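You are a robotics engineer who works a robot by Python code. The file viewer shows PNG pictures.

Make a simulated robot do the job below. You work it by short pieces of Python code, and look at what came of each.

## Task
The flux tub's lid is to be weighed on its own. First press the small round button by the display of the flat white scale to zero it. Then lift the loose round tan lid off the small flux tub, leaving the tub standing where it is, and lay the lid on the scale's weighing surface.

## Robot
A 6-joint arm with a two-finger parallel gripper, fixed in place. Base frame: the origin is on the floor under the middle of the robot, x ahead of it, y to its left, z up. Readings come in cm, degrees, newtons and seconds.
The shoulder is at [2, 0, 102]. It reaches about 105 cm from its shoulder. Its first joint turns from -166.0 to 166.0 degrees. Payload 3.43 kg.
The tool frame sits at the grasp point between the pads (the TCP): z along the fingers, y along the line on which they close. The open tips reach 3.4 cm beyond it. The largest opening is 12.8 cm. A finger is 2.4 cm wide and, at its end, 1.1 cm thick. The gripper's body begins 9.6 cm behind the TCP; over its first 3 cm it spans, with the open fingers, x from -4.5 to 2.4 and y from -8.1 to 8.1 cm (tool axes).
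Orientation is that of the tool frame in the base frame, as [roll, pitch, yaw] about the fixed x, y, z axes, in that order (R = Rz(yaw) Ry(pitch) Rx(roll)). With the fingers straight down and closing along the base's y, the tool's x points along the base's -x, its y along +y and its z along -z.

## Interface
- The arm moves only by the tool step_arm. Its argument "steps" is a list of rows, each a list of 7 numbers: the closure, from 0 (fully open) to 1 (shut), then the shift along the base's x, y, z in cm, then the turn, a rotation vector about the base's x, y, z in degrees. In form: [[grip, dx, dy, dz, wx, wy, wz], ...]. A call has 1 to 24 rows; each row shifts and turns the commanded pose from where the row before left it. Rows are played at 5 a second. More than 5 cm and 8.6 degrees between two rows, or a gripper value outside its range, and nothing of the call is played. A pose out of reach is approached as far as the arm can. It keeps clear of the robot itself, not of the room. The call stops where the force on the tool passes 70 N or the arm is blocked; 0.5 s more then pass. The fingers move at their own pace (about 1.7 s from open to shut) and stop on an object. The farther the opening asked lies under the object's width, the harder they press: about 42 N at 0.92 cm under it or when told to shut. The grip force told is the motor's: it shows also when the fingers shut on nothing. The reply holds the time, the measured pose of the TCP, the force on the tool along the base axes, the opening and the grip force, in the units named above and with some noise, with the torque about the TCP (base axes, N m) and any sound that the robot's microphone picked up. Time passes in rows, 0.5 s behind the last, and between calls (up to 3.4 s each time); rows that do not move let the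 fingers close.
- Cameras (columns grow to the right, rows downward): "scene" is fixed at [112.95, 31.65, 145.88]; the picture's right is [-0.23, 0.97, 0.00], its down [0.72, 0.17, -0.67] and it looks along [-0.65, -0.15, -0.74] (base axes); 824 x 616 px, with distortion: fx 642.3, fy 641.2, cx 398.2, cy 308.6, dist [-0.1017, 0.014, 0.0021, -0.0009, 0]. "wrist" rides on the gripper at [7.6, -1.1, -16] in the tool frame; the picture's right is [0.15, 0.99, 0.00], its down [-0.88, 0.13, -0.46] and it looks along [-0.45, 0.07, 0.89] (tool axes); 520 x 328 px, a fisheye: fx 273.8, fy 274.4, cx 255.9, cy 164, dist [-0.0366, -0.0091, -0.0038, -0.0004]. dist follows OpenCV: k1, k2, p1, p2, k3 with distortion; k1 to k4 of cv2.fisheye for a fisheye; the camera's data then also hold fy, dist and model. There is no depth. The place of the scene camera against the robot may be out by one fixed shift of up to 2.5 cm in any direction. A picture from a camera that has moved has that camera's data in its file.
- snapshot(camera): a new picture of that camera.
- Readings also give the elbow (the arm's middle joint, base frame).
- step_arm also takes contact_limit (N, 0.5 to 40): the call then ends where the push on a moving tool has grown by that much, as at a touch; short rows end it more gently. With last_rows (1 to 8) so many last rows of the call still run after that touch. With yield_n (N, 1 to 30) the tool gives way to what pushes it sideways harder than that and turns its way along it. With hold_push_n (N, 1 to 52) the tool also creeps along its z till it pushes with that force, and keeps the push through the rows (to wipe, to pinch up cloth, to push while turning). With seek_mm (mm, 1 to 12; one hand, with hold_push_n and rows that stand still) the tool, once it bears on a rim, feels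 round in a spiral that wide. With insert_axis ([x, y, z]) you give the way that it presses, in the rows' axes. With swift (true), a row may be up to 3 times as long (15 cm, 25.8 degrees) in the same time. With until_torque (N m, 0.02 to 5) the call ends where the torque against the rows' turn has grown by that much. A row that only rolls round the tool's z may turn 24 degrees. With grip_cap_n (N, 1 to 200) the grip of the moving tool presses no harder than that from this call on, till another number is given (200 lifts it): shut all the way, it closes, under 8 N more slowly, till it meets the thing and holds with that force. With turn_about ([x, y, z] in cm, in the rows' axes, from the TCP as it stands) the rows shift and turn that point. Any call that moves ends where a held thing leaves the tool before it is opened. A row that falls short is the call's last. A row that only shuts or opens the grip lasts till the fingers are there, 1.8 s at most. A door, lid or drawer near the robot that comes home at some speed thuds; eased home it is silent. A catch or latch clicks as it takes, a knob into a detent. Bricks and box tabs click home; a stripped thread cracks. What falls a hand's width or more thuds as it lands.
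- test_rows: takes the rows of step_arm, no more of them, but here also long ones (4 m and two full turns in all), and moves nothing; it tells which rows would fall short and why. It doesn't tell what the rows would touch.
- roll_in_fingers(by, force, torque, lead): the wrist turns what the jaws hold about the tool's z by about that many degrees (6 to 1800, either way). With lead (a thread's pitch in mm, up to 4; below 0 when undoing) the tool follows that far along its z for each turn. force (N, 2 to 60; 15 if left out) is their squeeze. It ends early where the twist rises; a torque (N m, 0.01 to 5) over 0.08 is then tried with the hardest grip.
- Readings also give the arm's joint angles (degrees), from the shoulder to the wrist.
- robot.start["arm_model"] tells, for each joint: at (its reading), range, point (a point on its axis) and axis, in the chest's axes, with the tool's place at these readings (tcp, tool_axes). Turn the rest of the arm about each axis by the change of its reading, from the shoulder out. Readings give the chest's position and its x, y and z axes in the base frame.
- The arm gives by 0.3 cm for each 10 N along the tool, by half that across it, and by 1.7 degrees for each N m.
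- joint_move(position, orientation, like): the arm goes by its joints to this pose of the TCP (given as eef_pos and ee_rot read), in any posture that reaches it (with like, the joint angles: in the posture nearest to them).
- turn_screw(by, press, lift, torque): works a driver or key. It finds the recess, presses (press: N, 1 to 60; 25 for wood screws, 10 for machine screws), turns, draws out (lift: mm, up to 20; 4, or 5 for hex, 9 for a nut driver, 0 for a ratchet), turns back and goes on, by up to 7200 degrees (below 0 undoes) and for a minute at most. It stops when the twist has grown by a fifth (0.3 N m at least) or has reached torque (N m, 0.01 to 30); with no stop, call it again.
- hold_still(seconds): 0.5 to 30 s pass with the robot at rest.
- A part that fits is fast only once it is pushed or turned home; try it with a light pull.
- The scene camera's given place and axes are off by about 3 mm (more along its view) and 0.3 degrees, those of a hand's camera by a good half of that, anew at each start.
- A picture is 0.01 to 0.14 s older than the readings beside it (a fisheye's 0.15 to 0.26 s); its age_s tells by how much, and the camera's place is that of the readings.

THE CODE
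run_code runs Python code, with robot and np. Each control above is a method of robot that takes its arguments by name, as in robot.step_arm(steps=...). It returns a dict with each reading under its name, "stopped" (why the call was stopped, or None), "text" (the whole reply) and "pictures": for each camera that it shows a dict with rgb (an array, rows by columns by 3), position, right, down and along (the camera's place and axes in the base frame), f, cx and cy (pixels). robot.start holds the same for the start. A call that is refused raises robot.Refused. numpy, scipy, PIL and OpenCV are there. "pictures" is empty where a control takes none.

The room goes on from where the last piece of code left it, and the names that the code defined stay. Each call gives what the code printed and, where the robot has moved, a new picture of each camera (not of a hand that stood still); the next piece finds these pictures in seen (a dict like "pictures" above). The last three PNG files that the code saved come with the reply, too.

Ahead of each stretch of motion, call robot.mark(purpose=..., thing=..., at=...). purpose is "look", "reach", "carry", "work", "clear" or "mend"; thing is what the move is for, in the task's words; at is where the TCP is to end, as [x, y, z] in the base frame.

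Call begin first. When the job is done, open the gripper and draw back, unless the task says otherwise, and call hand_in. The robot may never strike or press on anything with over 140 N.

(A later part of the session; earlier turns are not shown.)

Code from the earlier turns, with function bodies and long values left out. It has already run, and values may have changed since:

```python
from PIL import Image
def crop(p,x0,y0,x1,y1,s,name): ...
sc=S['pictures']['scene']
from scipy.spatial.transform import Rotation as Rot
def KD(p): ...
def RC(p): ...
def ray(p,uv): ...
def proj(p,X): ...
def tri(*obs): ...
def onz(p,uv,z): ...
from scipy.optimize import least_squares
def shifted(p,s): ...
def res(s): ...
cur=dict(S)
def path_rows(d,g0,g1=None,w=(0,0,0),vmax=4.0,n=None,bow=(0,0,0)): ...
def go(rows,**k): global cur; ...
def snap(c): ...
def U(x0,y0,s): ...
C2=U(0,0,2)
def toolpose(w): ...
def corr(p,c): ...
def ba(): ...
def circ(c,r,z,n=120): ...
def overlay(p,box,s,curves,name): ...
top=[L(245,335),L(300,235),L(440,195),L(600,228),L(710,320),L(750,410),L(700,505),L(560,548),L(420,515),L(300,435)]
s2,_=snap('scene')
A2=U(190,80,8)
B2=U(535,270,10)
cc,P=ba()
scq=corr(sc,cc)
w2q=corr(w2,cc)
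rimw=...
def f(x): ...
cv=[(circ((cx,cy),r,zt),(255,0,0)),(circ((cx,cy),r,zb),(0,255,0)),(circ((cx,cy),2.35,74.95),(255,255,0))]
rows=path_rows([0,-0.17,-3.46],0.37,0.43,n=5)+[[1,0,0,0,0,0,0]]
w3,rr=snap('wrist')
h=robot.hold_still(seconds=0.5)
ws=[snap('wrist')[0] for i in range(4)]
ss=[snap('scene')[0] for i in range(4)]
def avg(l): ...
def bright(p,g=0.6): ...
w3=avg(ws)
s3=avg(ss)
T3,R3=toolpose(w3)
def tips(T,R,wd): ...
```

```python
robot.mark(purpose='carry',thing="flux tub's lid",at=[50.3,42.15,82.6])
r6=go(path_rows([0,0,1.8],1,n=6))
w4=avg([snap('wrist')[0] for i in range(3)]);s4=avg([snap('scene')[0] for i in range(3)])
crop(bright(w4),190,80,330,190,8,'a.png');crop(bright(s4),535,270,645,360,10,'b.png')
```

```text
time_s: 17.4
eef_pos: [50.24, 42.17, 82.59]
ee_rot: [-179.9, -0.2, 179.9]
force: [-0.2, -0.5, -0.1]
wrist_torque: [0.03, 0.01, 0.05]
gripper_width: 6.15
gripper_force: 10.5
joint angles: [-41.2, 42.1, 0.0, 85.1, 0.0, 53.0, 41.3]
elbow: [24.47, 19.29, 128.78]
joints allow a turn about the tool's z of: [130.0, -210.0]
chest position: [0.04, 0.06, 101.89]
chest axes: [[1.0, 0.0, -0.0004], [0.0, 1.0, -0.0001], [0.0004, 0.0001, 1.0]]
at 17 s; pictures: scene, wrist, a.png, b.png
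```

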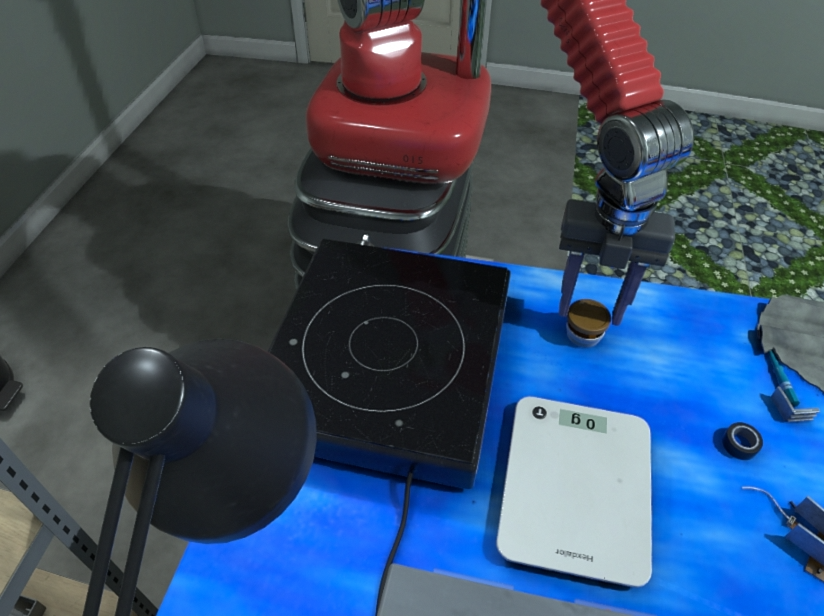

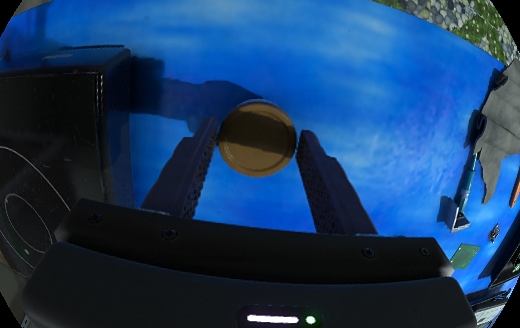

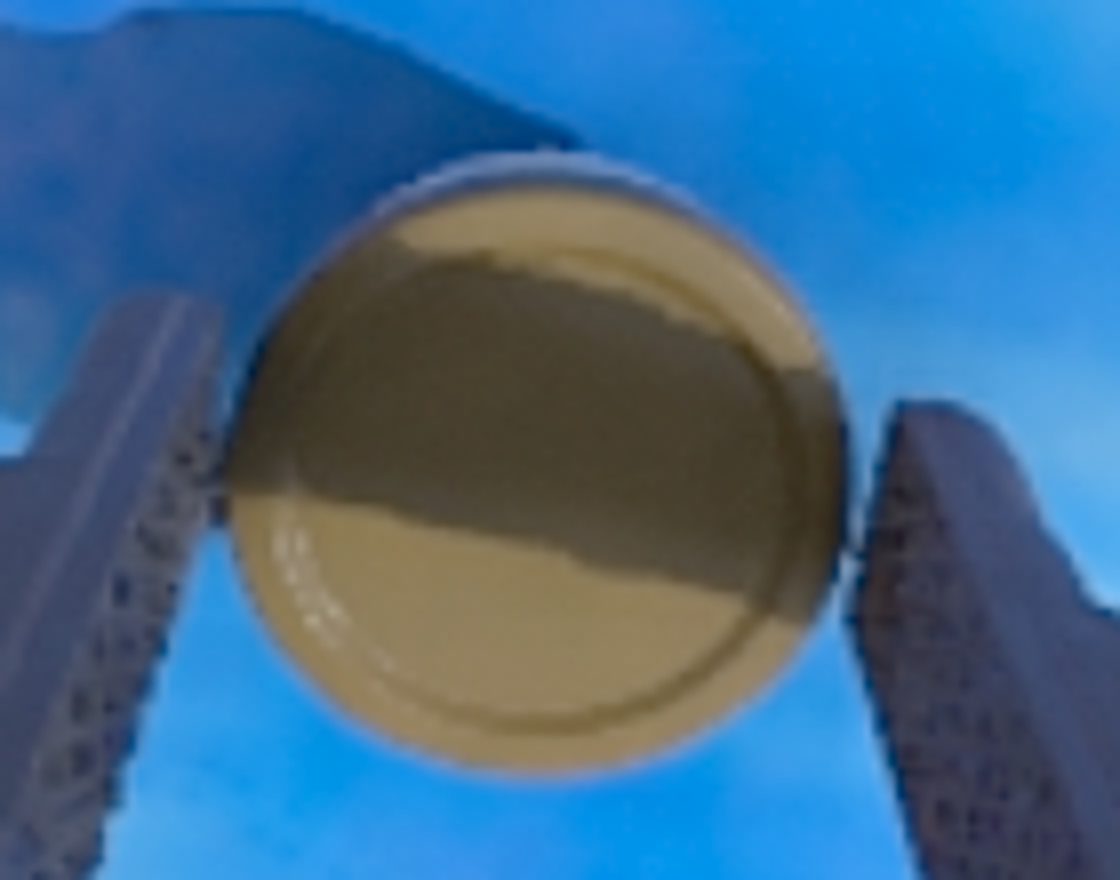

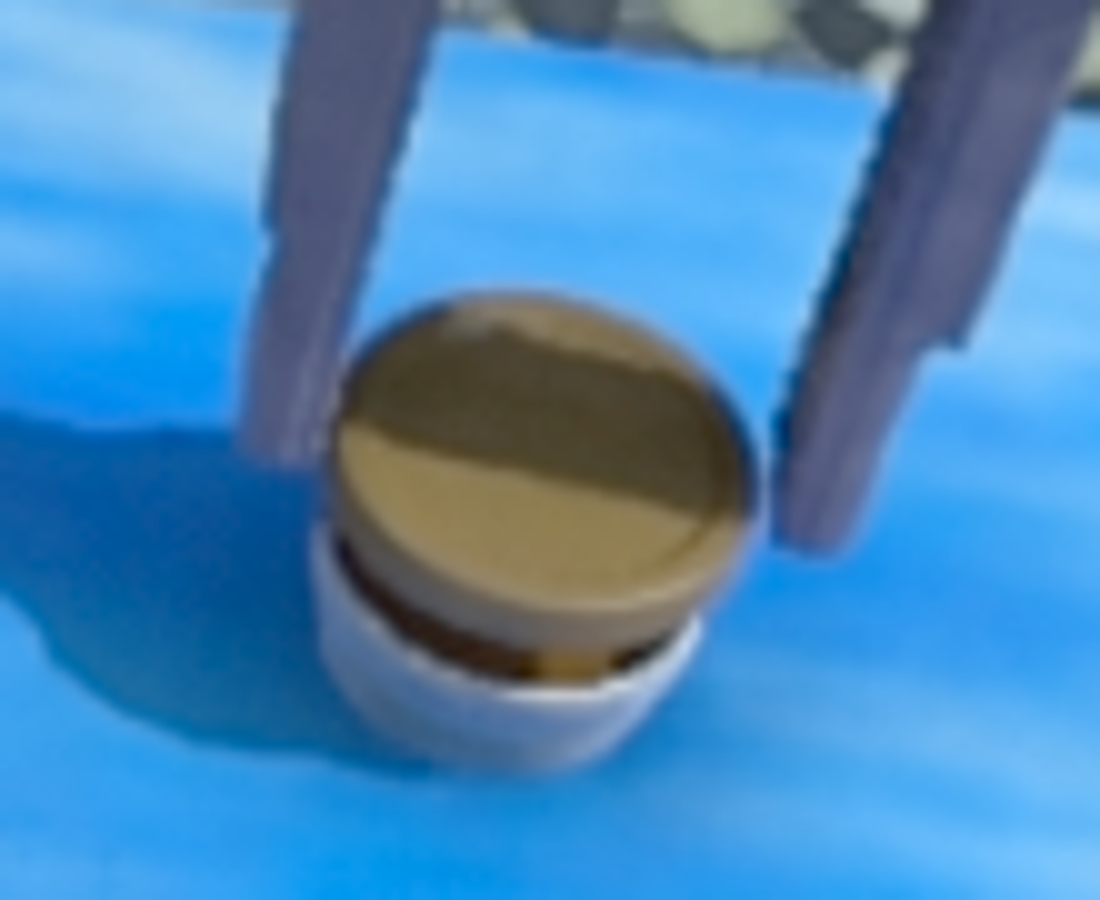

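```python
T4,R4=toolpose(w4);print(T4)
w4q=corr(w4,cc);s4q=corr(s4,cc)
def onplane(p,uv,c,n):
    d=ray(p,uv);t=((c-p['position'])@n)/(d@n);return p['position']+d*t[:,None]
def fitlid(wq,rw,sq,rs,x0):
    def f(x):
        c=x[:3];n=Rot.from_rotvec([x[3],x[4],0],degrees=True).apply([0,0,1]);o=[]
        for p,uv,r in((wq,rw,x[5]),(sq,rs,x[6])): o+=list(np.linalg.norm(onplane(p,uv,c,n)-c,axis=1)-r)
        return o
    o=least_squares(f,x0+[0,0,2.9,2.9]);print(o.x,np.std(o.fun));return o.x
rw=[A2(225,480),A2(262,340),A2(380,225),A2(545,186),A2(700,228),A2(815,350),A2(852,480),A2(812,625),A2(700,732),A2(540,777),A2(390,740),A2(270,630)]
rs=[B2(337,430),B2(380,335),B2(510,292),B2(640,325),B2(730,405),B2(760,490),B2(715,575),B2(590,610),B2(470,580),B2(380,515)]
x=fitlid(w4q,rw,s4q,rs,[50.6,42.3,79.4])
x0=fitlid(w2q,rimw,scq,top,[50.3,42.2,77.8])
print('lid top rel TCP',x[:3]-T4)
print(onz(scq,[C2(1037,793),C2(1302,832),C2(1305,1177),C2(990,1115)],76.7))
rows=path_rows([25.3,0.3,-0.9],1,bow=(0,0,2.5),w=(0,-5,0),n=12)
print(robot.test_rows(steps=rows+[[1,0,0,-2,0,0,0]])['text'])
```

```text
[50.26 42.29 82.65]
[50.53 42.3  79.42 -1.1  -0.52  2.97  2.95] 0.025724403481062526
[50.21 42.13 77.82 -1.52 -5.15  2.99  2.96] 0.04004563594350694
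lid top rel TCP [ 0.27  0.01 -3.23]
[[64.49 34.19 76.7 ]
 [63.74 51.22 76.7 ]
 [86.01 51.15 76.7 ]
 [86.16 34.14 76.7 ]]
would fall short: row 10, 11, 12 (row 10: the arm is stretched; short by 1.8 cm and 0.0 degrees; no clear posture reaches the last pose from here; it does with the tool turned by [21.0, -21.0, 2.0] degrees about the base axes)
at 17 s; pictures: scene, wrist
```

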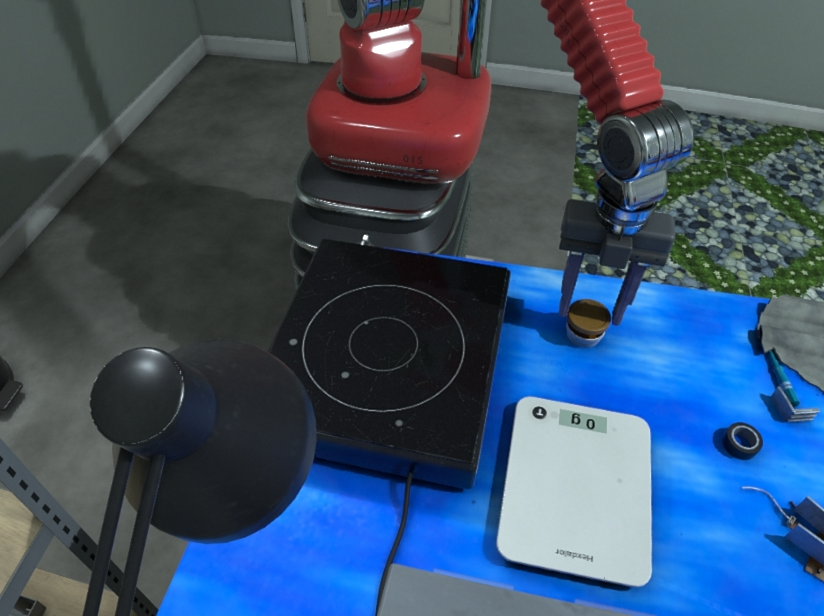

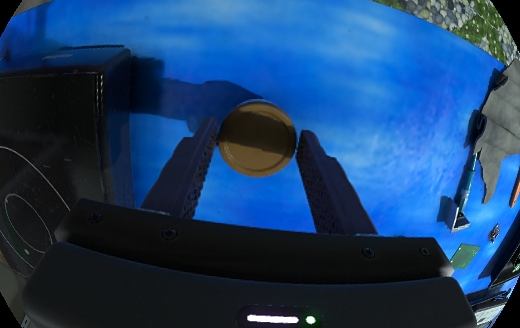

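```python
p0=np.array(cur['eef_pos'])
for lean in (0,-4,-7,-10):
    for y in (39,40,41,42):
        best=None
        for xx in np.arange(68,77,0.5):
            t=robot.test_rows(steps=[[1,float(xx-p0[0]),float(y-p0[1]),-0.5,0,lean,0],[1,0,0,-1.6,0,0,0]])['text']
            if t.startswith('every'): best=xx
            else: break
        print(lean,y,best)
```

```text
0 39 72.0
0 40 71.5
0 41 71.0
0 42 70.5
-4 39 74.0
-4 40 73.0
-4 41 72.5
-4 42 72.0
-7 39 75.0
-7 40 74.5
-7 41 74.0
-7 42 73.5
-10 39 76.5
-10 40 76.0
-10 41 75.5
-10 42 74.5
at 17 s; pictures: scene, wrist
```

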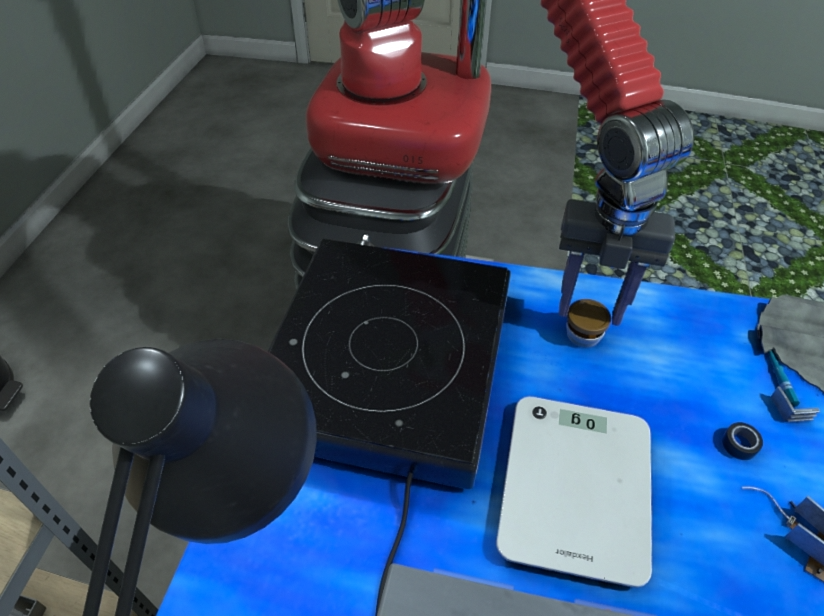

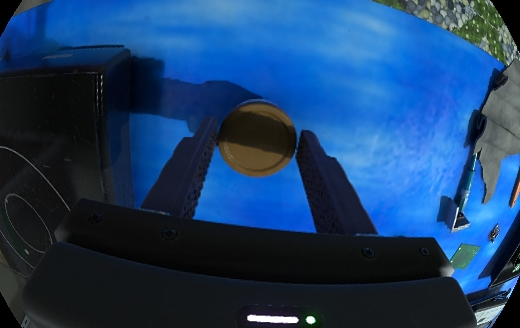

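```python
tgt=np.array([72.6,40.3,81.8])
rows=path_rows(tgt-p0,1,bow=(0,0,1.5),w=(0,-6,0),n=13)
print(robot.test_rows(steps=rows+[[1,0,0,-1.5,0,0,0]])['text'])
robot.mark(purpose='carry',thing="flux tub's lid",at=[72.6,40.3,80.8])
r7=go(rows)
w5=avg([snap('wrist')[0] for i in range(3)]);s5=avg([snap('scene')[0] for i in range(3)])
crop(w5,190,80,330,190,8,'a.png');crop(s5,510,400,620,500,10,'b.png')
```

```text
every row is in reach
time_s: 20.4
eef_pos: [72.6, 40.35, 81.74]
ee_rot: [-179.9, 6.0, 180.0]
force: [-0.1, 0.0, -0.3]
wrist_torque: [0.03, -0.02, 0.02]
gripper_width: 6.15
gripper_force: 10.1
joint angles: [-30.7, 70.6, 0.0, 31.5, -3.2, 72.7, 31.5]
elbow: [35.3, 20.08, 111.41]
joints allow a turn about the tool's z of: [140.0, -200.0]
chest position: [0.05, 0.06, 101.89]
chest axes: [[1.0, 0.0, -0.0005], [0.0, 1.0, -0.0001], [0.0005, 0.0001, 1.0]]
at 20 s; pictures: scene, wrist, a.png, b.png
```

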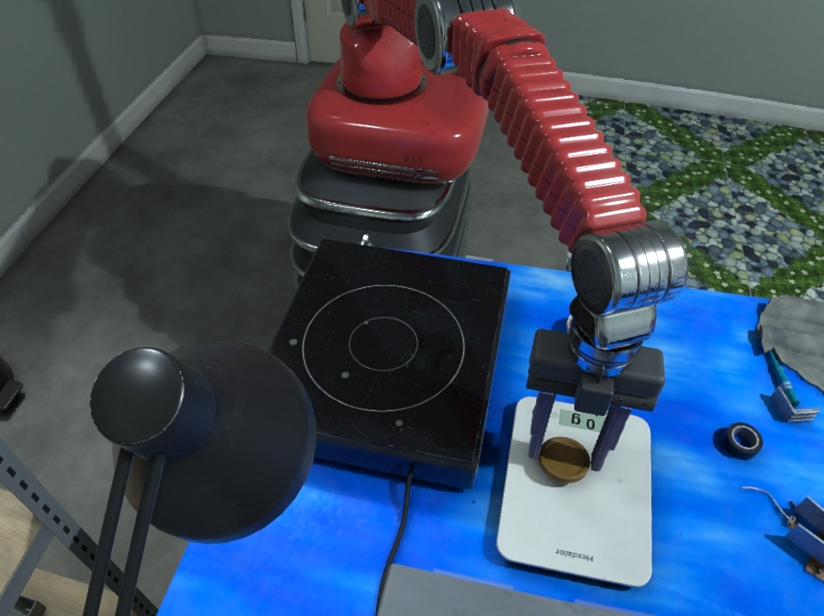

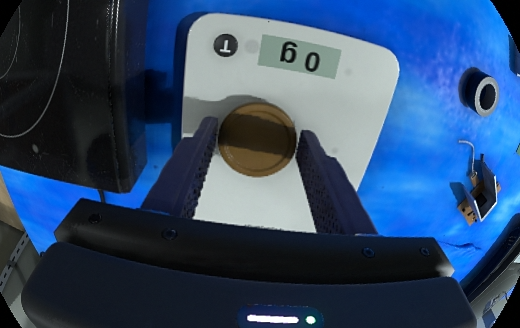

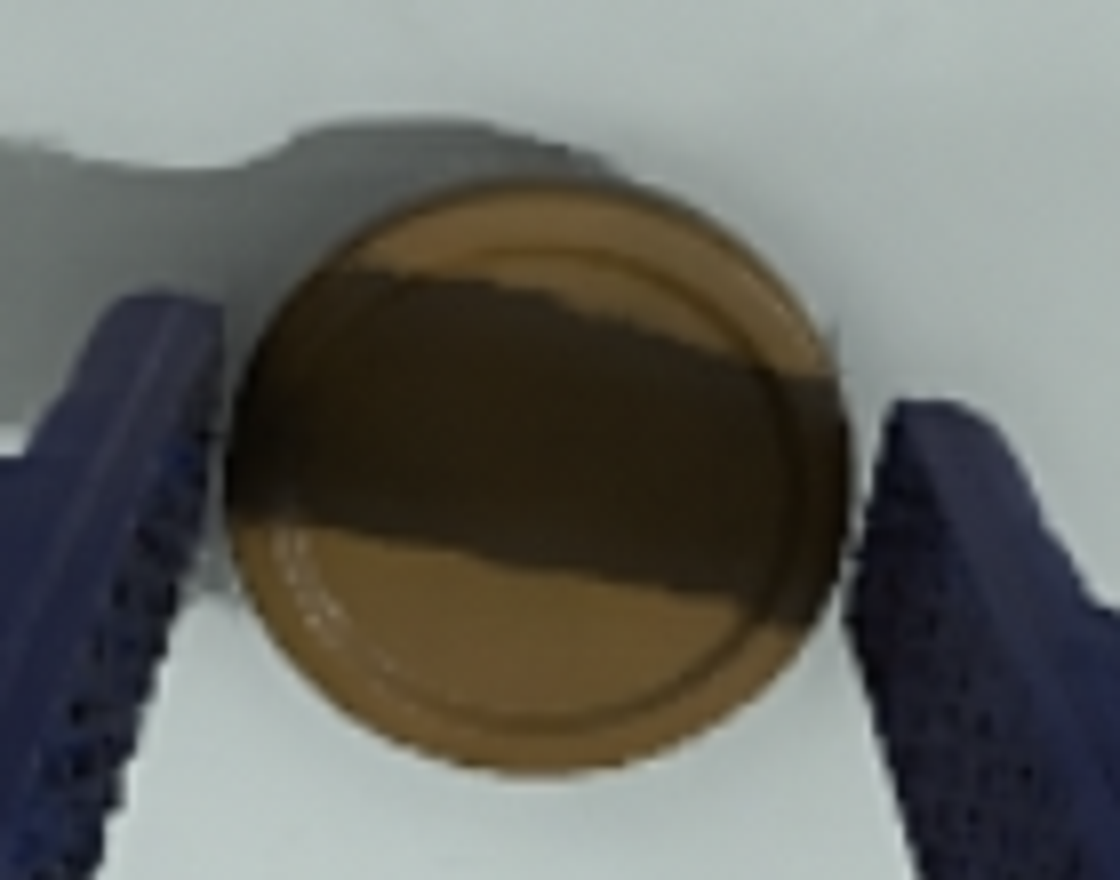

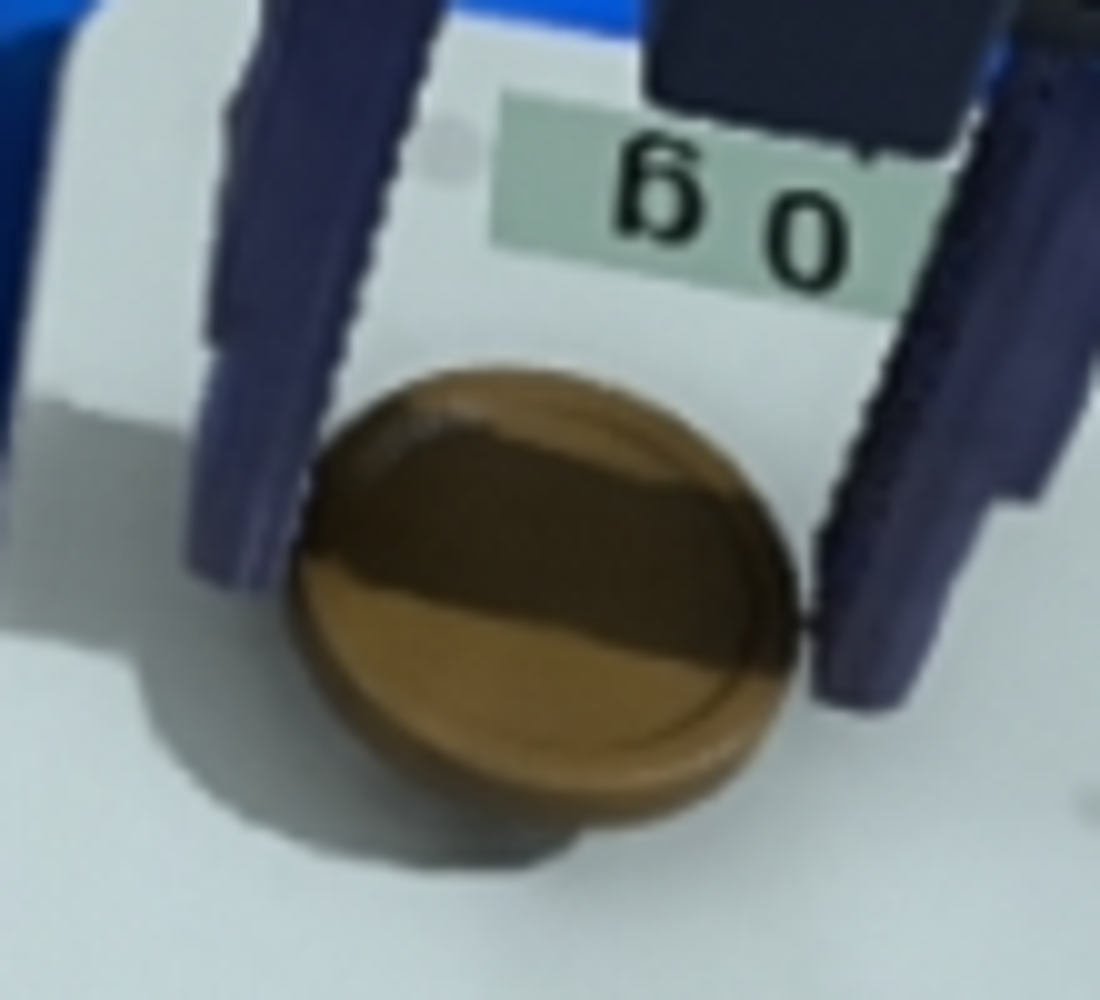

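```python
r8=go([[1,0,0,-0.2,0,0,0]]*2+[[1,0,0,-0.1,0,0,0]]*8,contact_limit=2.5)
w6=avg([snap('wrist')[0] for i in range(3)]);s6=avg([snap('scene')[0] for i in range(3)])
crop(w6,190,20,360,190,6,'a.png');crop(s6,510,400,620,500,10,'b.png')
```

```text
time_s: 22.9
eef_pos: [72.75, 40.25, 80.67]
ee_rot: [-179.8, 6.0, 180.0]
force: [0.7, 0.6, 0.5]
wrist_torque: [-0.03, -0.04, -0.04]
gripper_width: 6.15
gripper_force: 10.7
joint angles: [-30.7, 71.4, 0.0, 31.5, -3.3, 71.9, 31.6]
elbow: [35.63, 19.8, 110.76]
joints allow a turn about the tool's z of: [140.0, -200.0]
chest position: [0.05, 0.06, 101.89]
chest axes: [[1.0, 0.0, -0.0005], [0.0, 1.0, -0.0001], [0.0005, 0.0001, 1.0]]
stopped in row 10: the force on the tool changed by as much as was asked; the commanded pose now lies on the row's line, as far along as the tool got
at 23 s; pictures: scene, wrist, a.png, b.png
```

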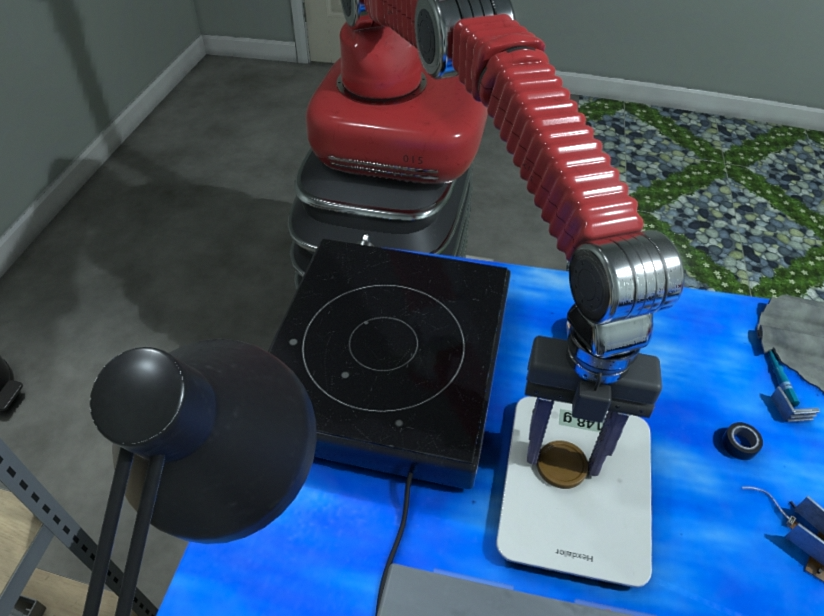

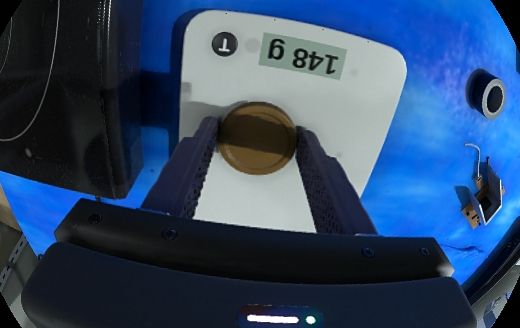

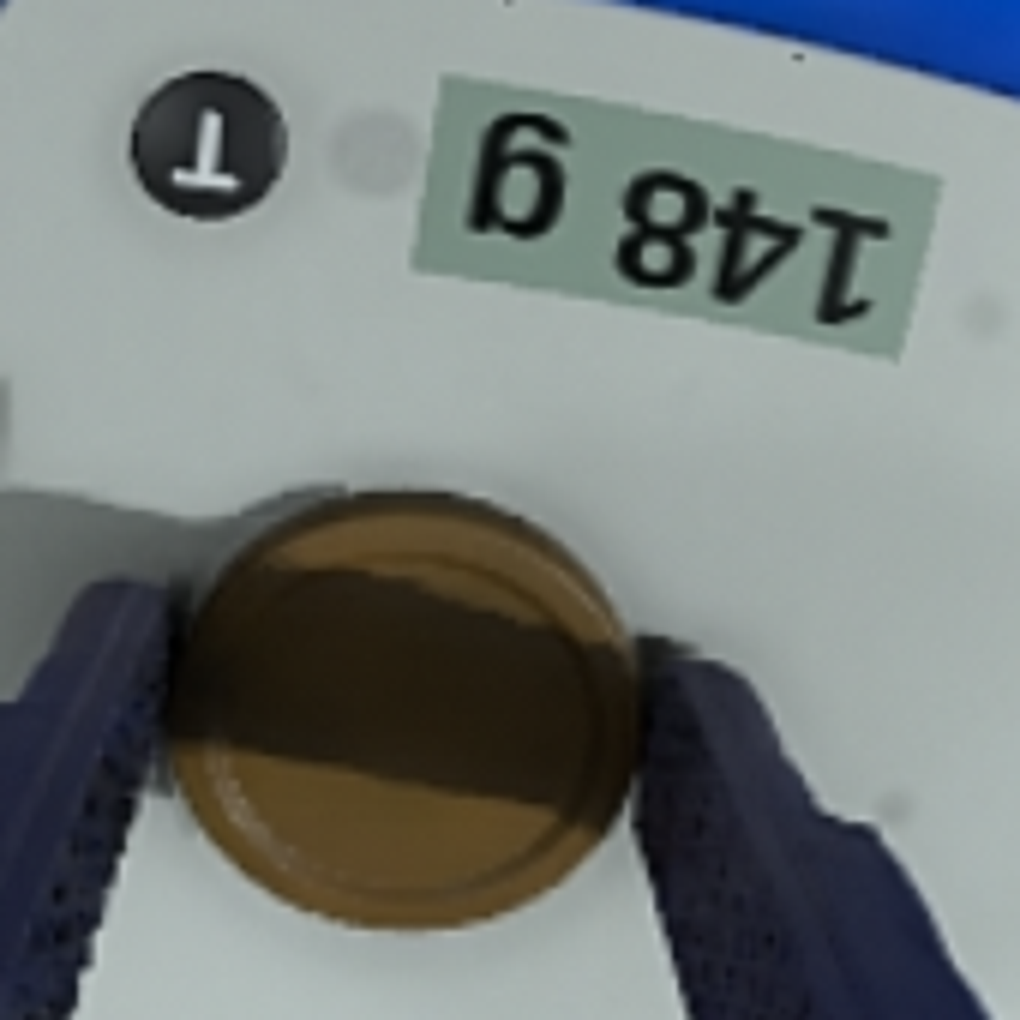

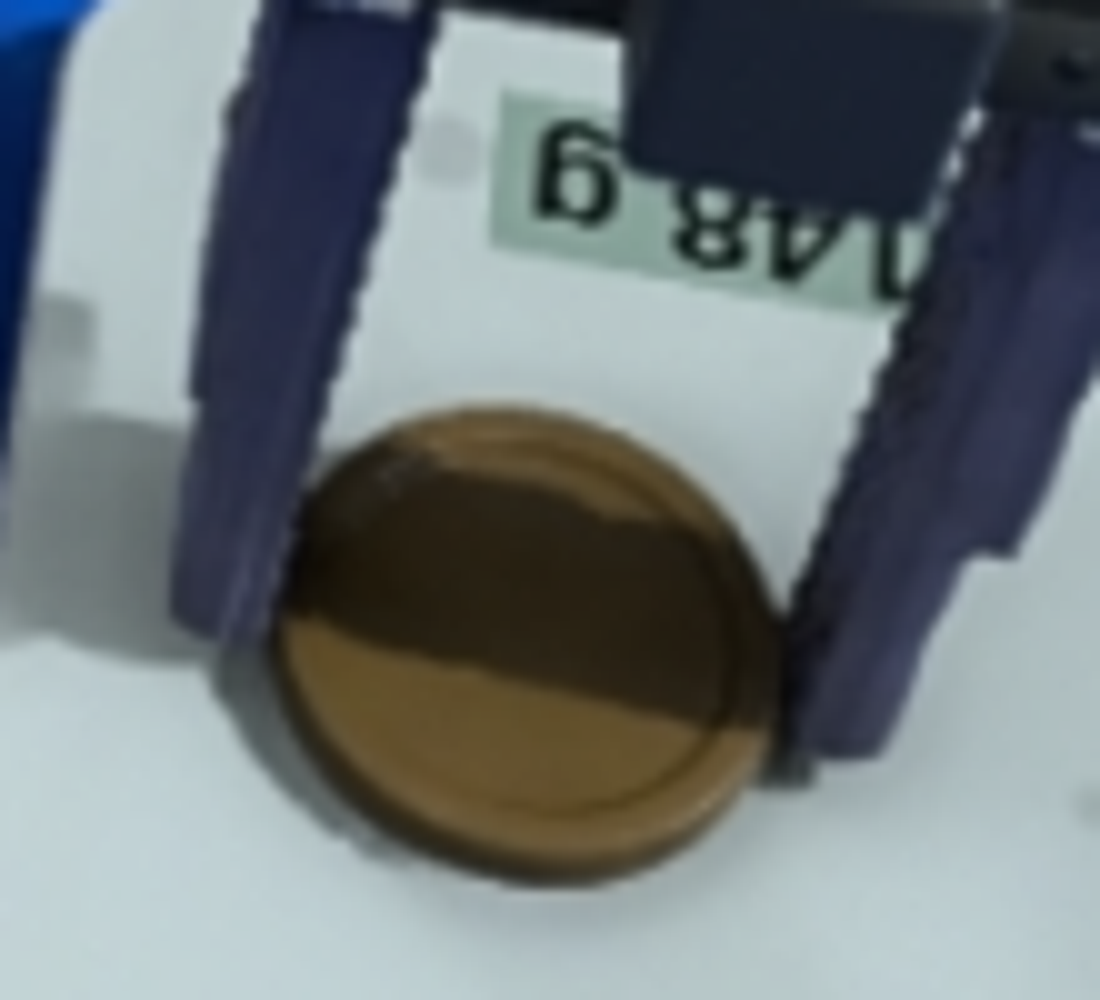

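```python
rows=[[0.37,0,0,0,0,0,0],[0.37,-0.05,0,0.5,0,0,0],[0.37,-0.2,0,1.3,0,0,0],[0.35,-0.8,-0.2,2.1,0,0.5,0],[0.28,-1.7,-0.6,2.6,0,1,0],[0.2,-2.5,-1.0,2.7,0,1.2,0],[0.1,-2.8,-1.2,2.4,0,1.2,0],[0,-2.5,-1.1,1.8,0,1.1,0],[0,-1.6,-0.7,1.1,0,0.7,0],[0,-0.6,-0.2,0.4,0,0.3,0]]
end=np.array(cur['eef_pos'])+np.sum(rows,0)[1:4]
t=robot.test_rows(steps=rows)['text'];print(t,end)
if t.startswith('every'):
    robot.mark(purpose='clear',thing="flux tub's lid",at=[float(v) for v in end])
    r9=go(rows)
    s7=avg([snap('scene')[0] for i in range(3)])
    crop(s7,480,280,680,510,5,'a.png')
    Image.fromarray(np.clip(np.abs(s7['rgb'].astype(int)-sc['rgb'])*3,0,255).astype(np.uint8)).save('b.png')
```

```text
every row is in reach [60.   35.25 95.57]
time_s: 25.8
eef_pos: [59.93, 35.35, 95.47]
ee_rot: [-179.8, 0.0, -179.9]
force: [0.5, -0.8, 0.3]
wrist_torque: [0.01, -0.01, 0.0]
gripper_width: 12.8
gripper_force: 0.1
joint angles: [-31.5, 39.7, 0.0, 69.4, -0.2, 70.8, 31.5]
elbow: [26.18, 14.7, 130.2]
joints allow a turn about the tool's z of: [140.0, -200.0]
chest position: [0.05, 0.06, 101.89]
chest axes: [[1.0, 0.0, -0.0004], [0.0, 1.0, -0.0001], [0.0004, 0.0001, 1.0]]
at 26 s; pictures: scene, wrist, a.png, b.png
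```

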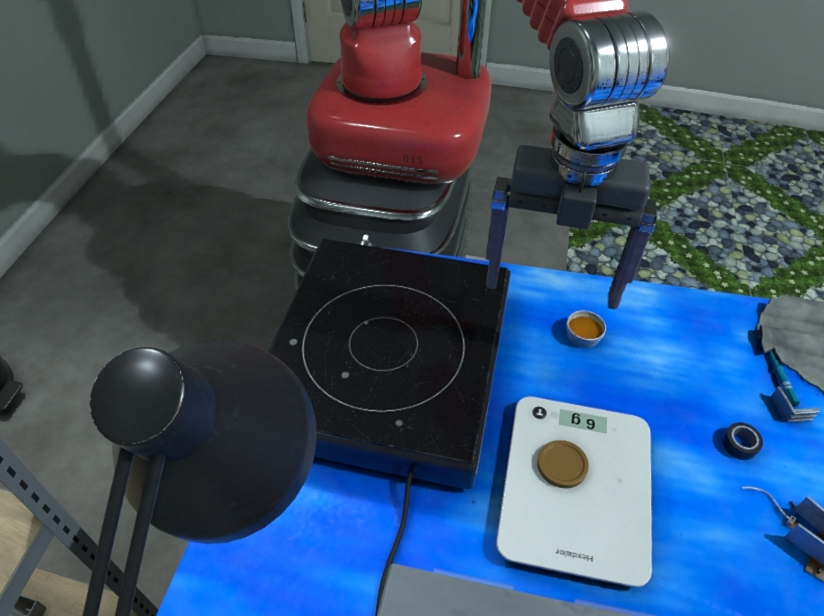

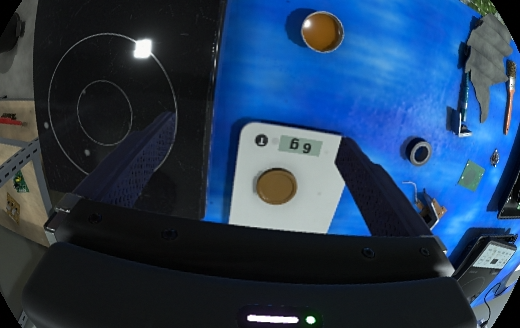

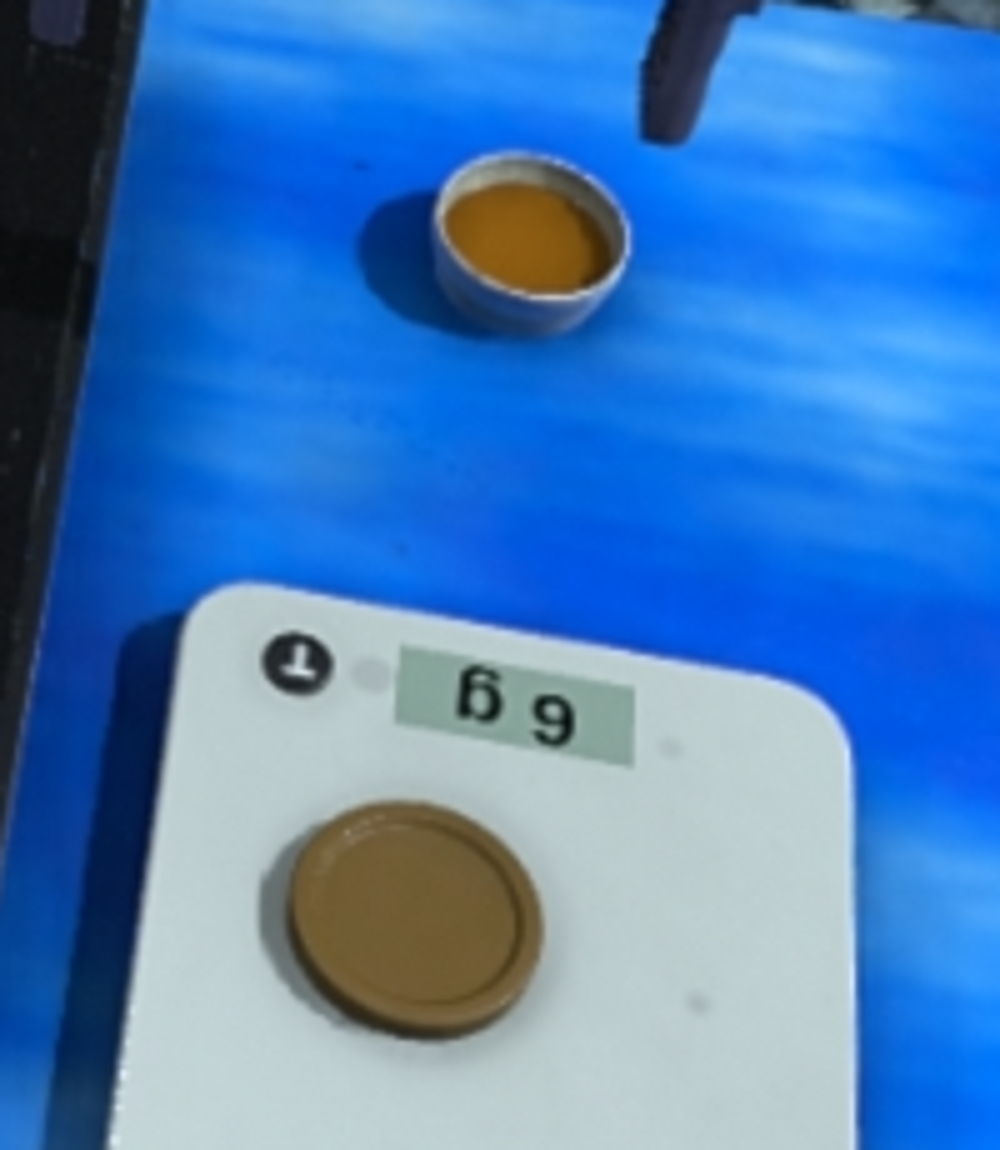

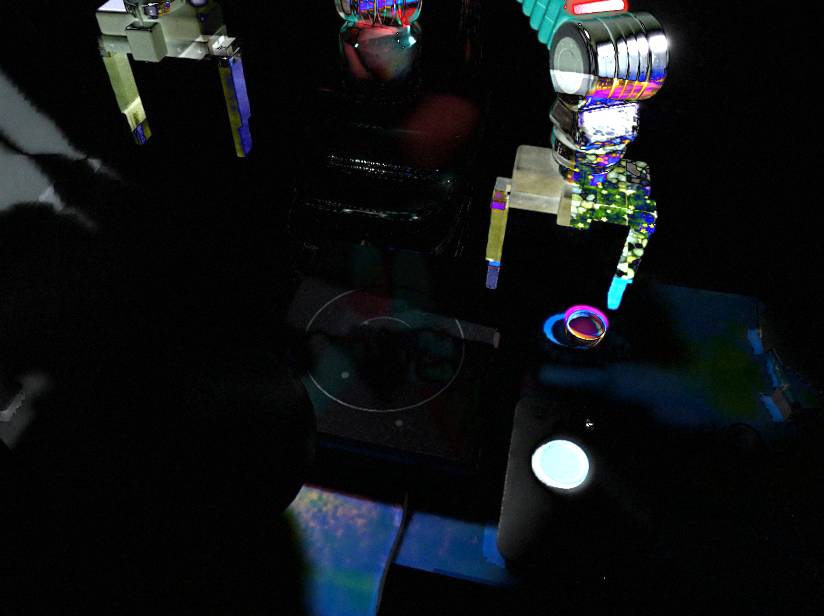

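Request:
hand_in()

```text
Handed in.
```

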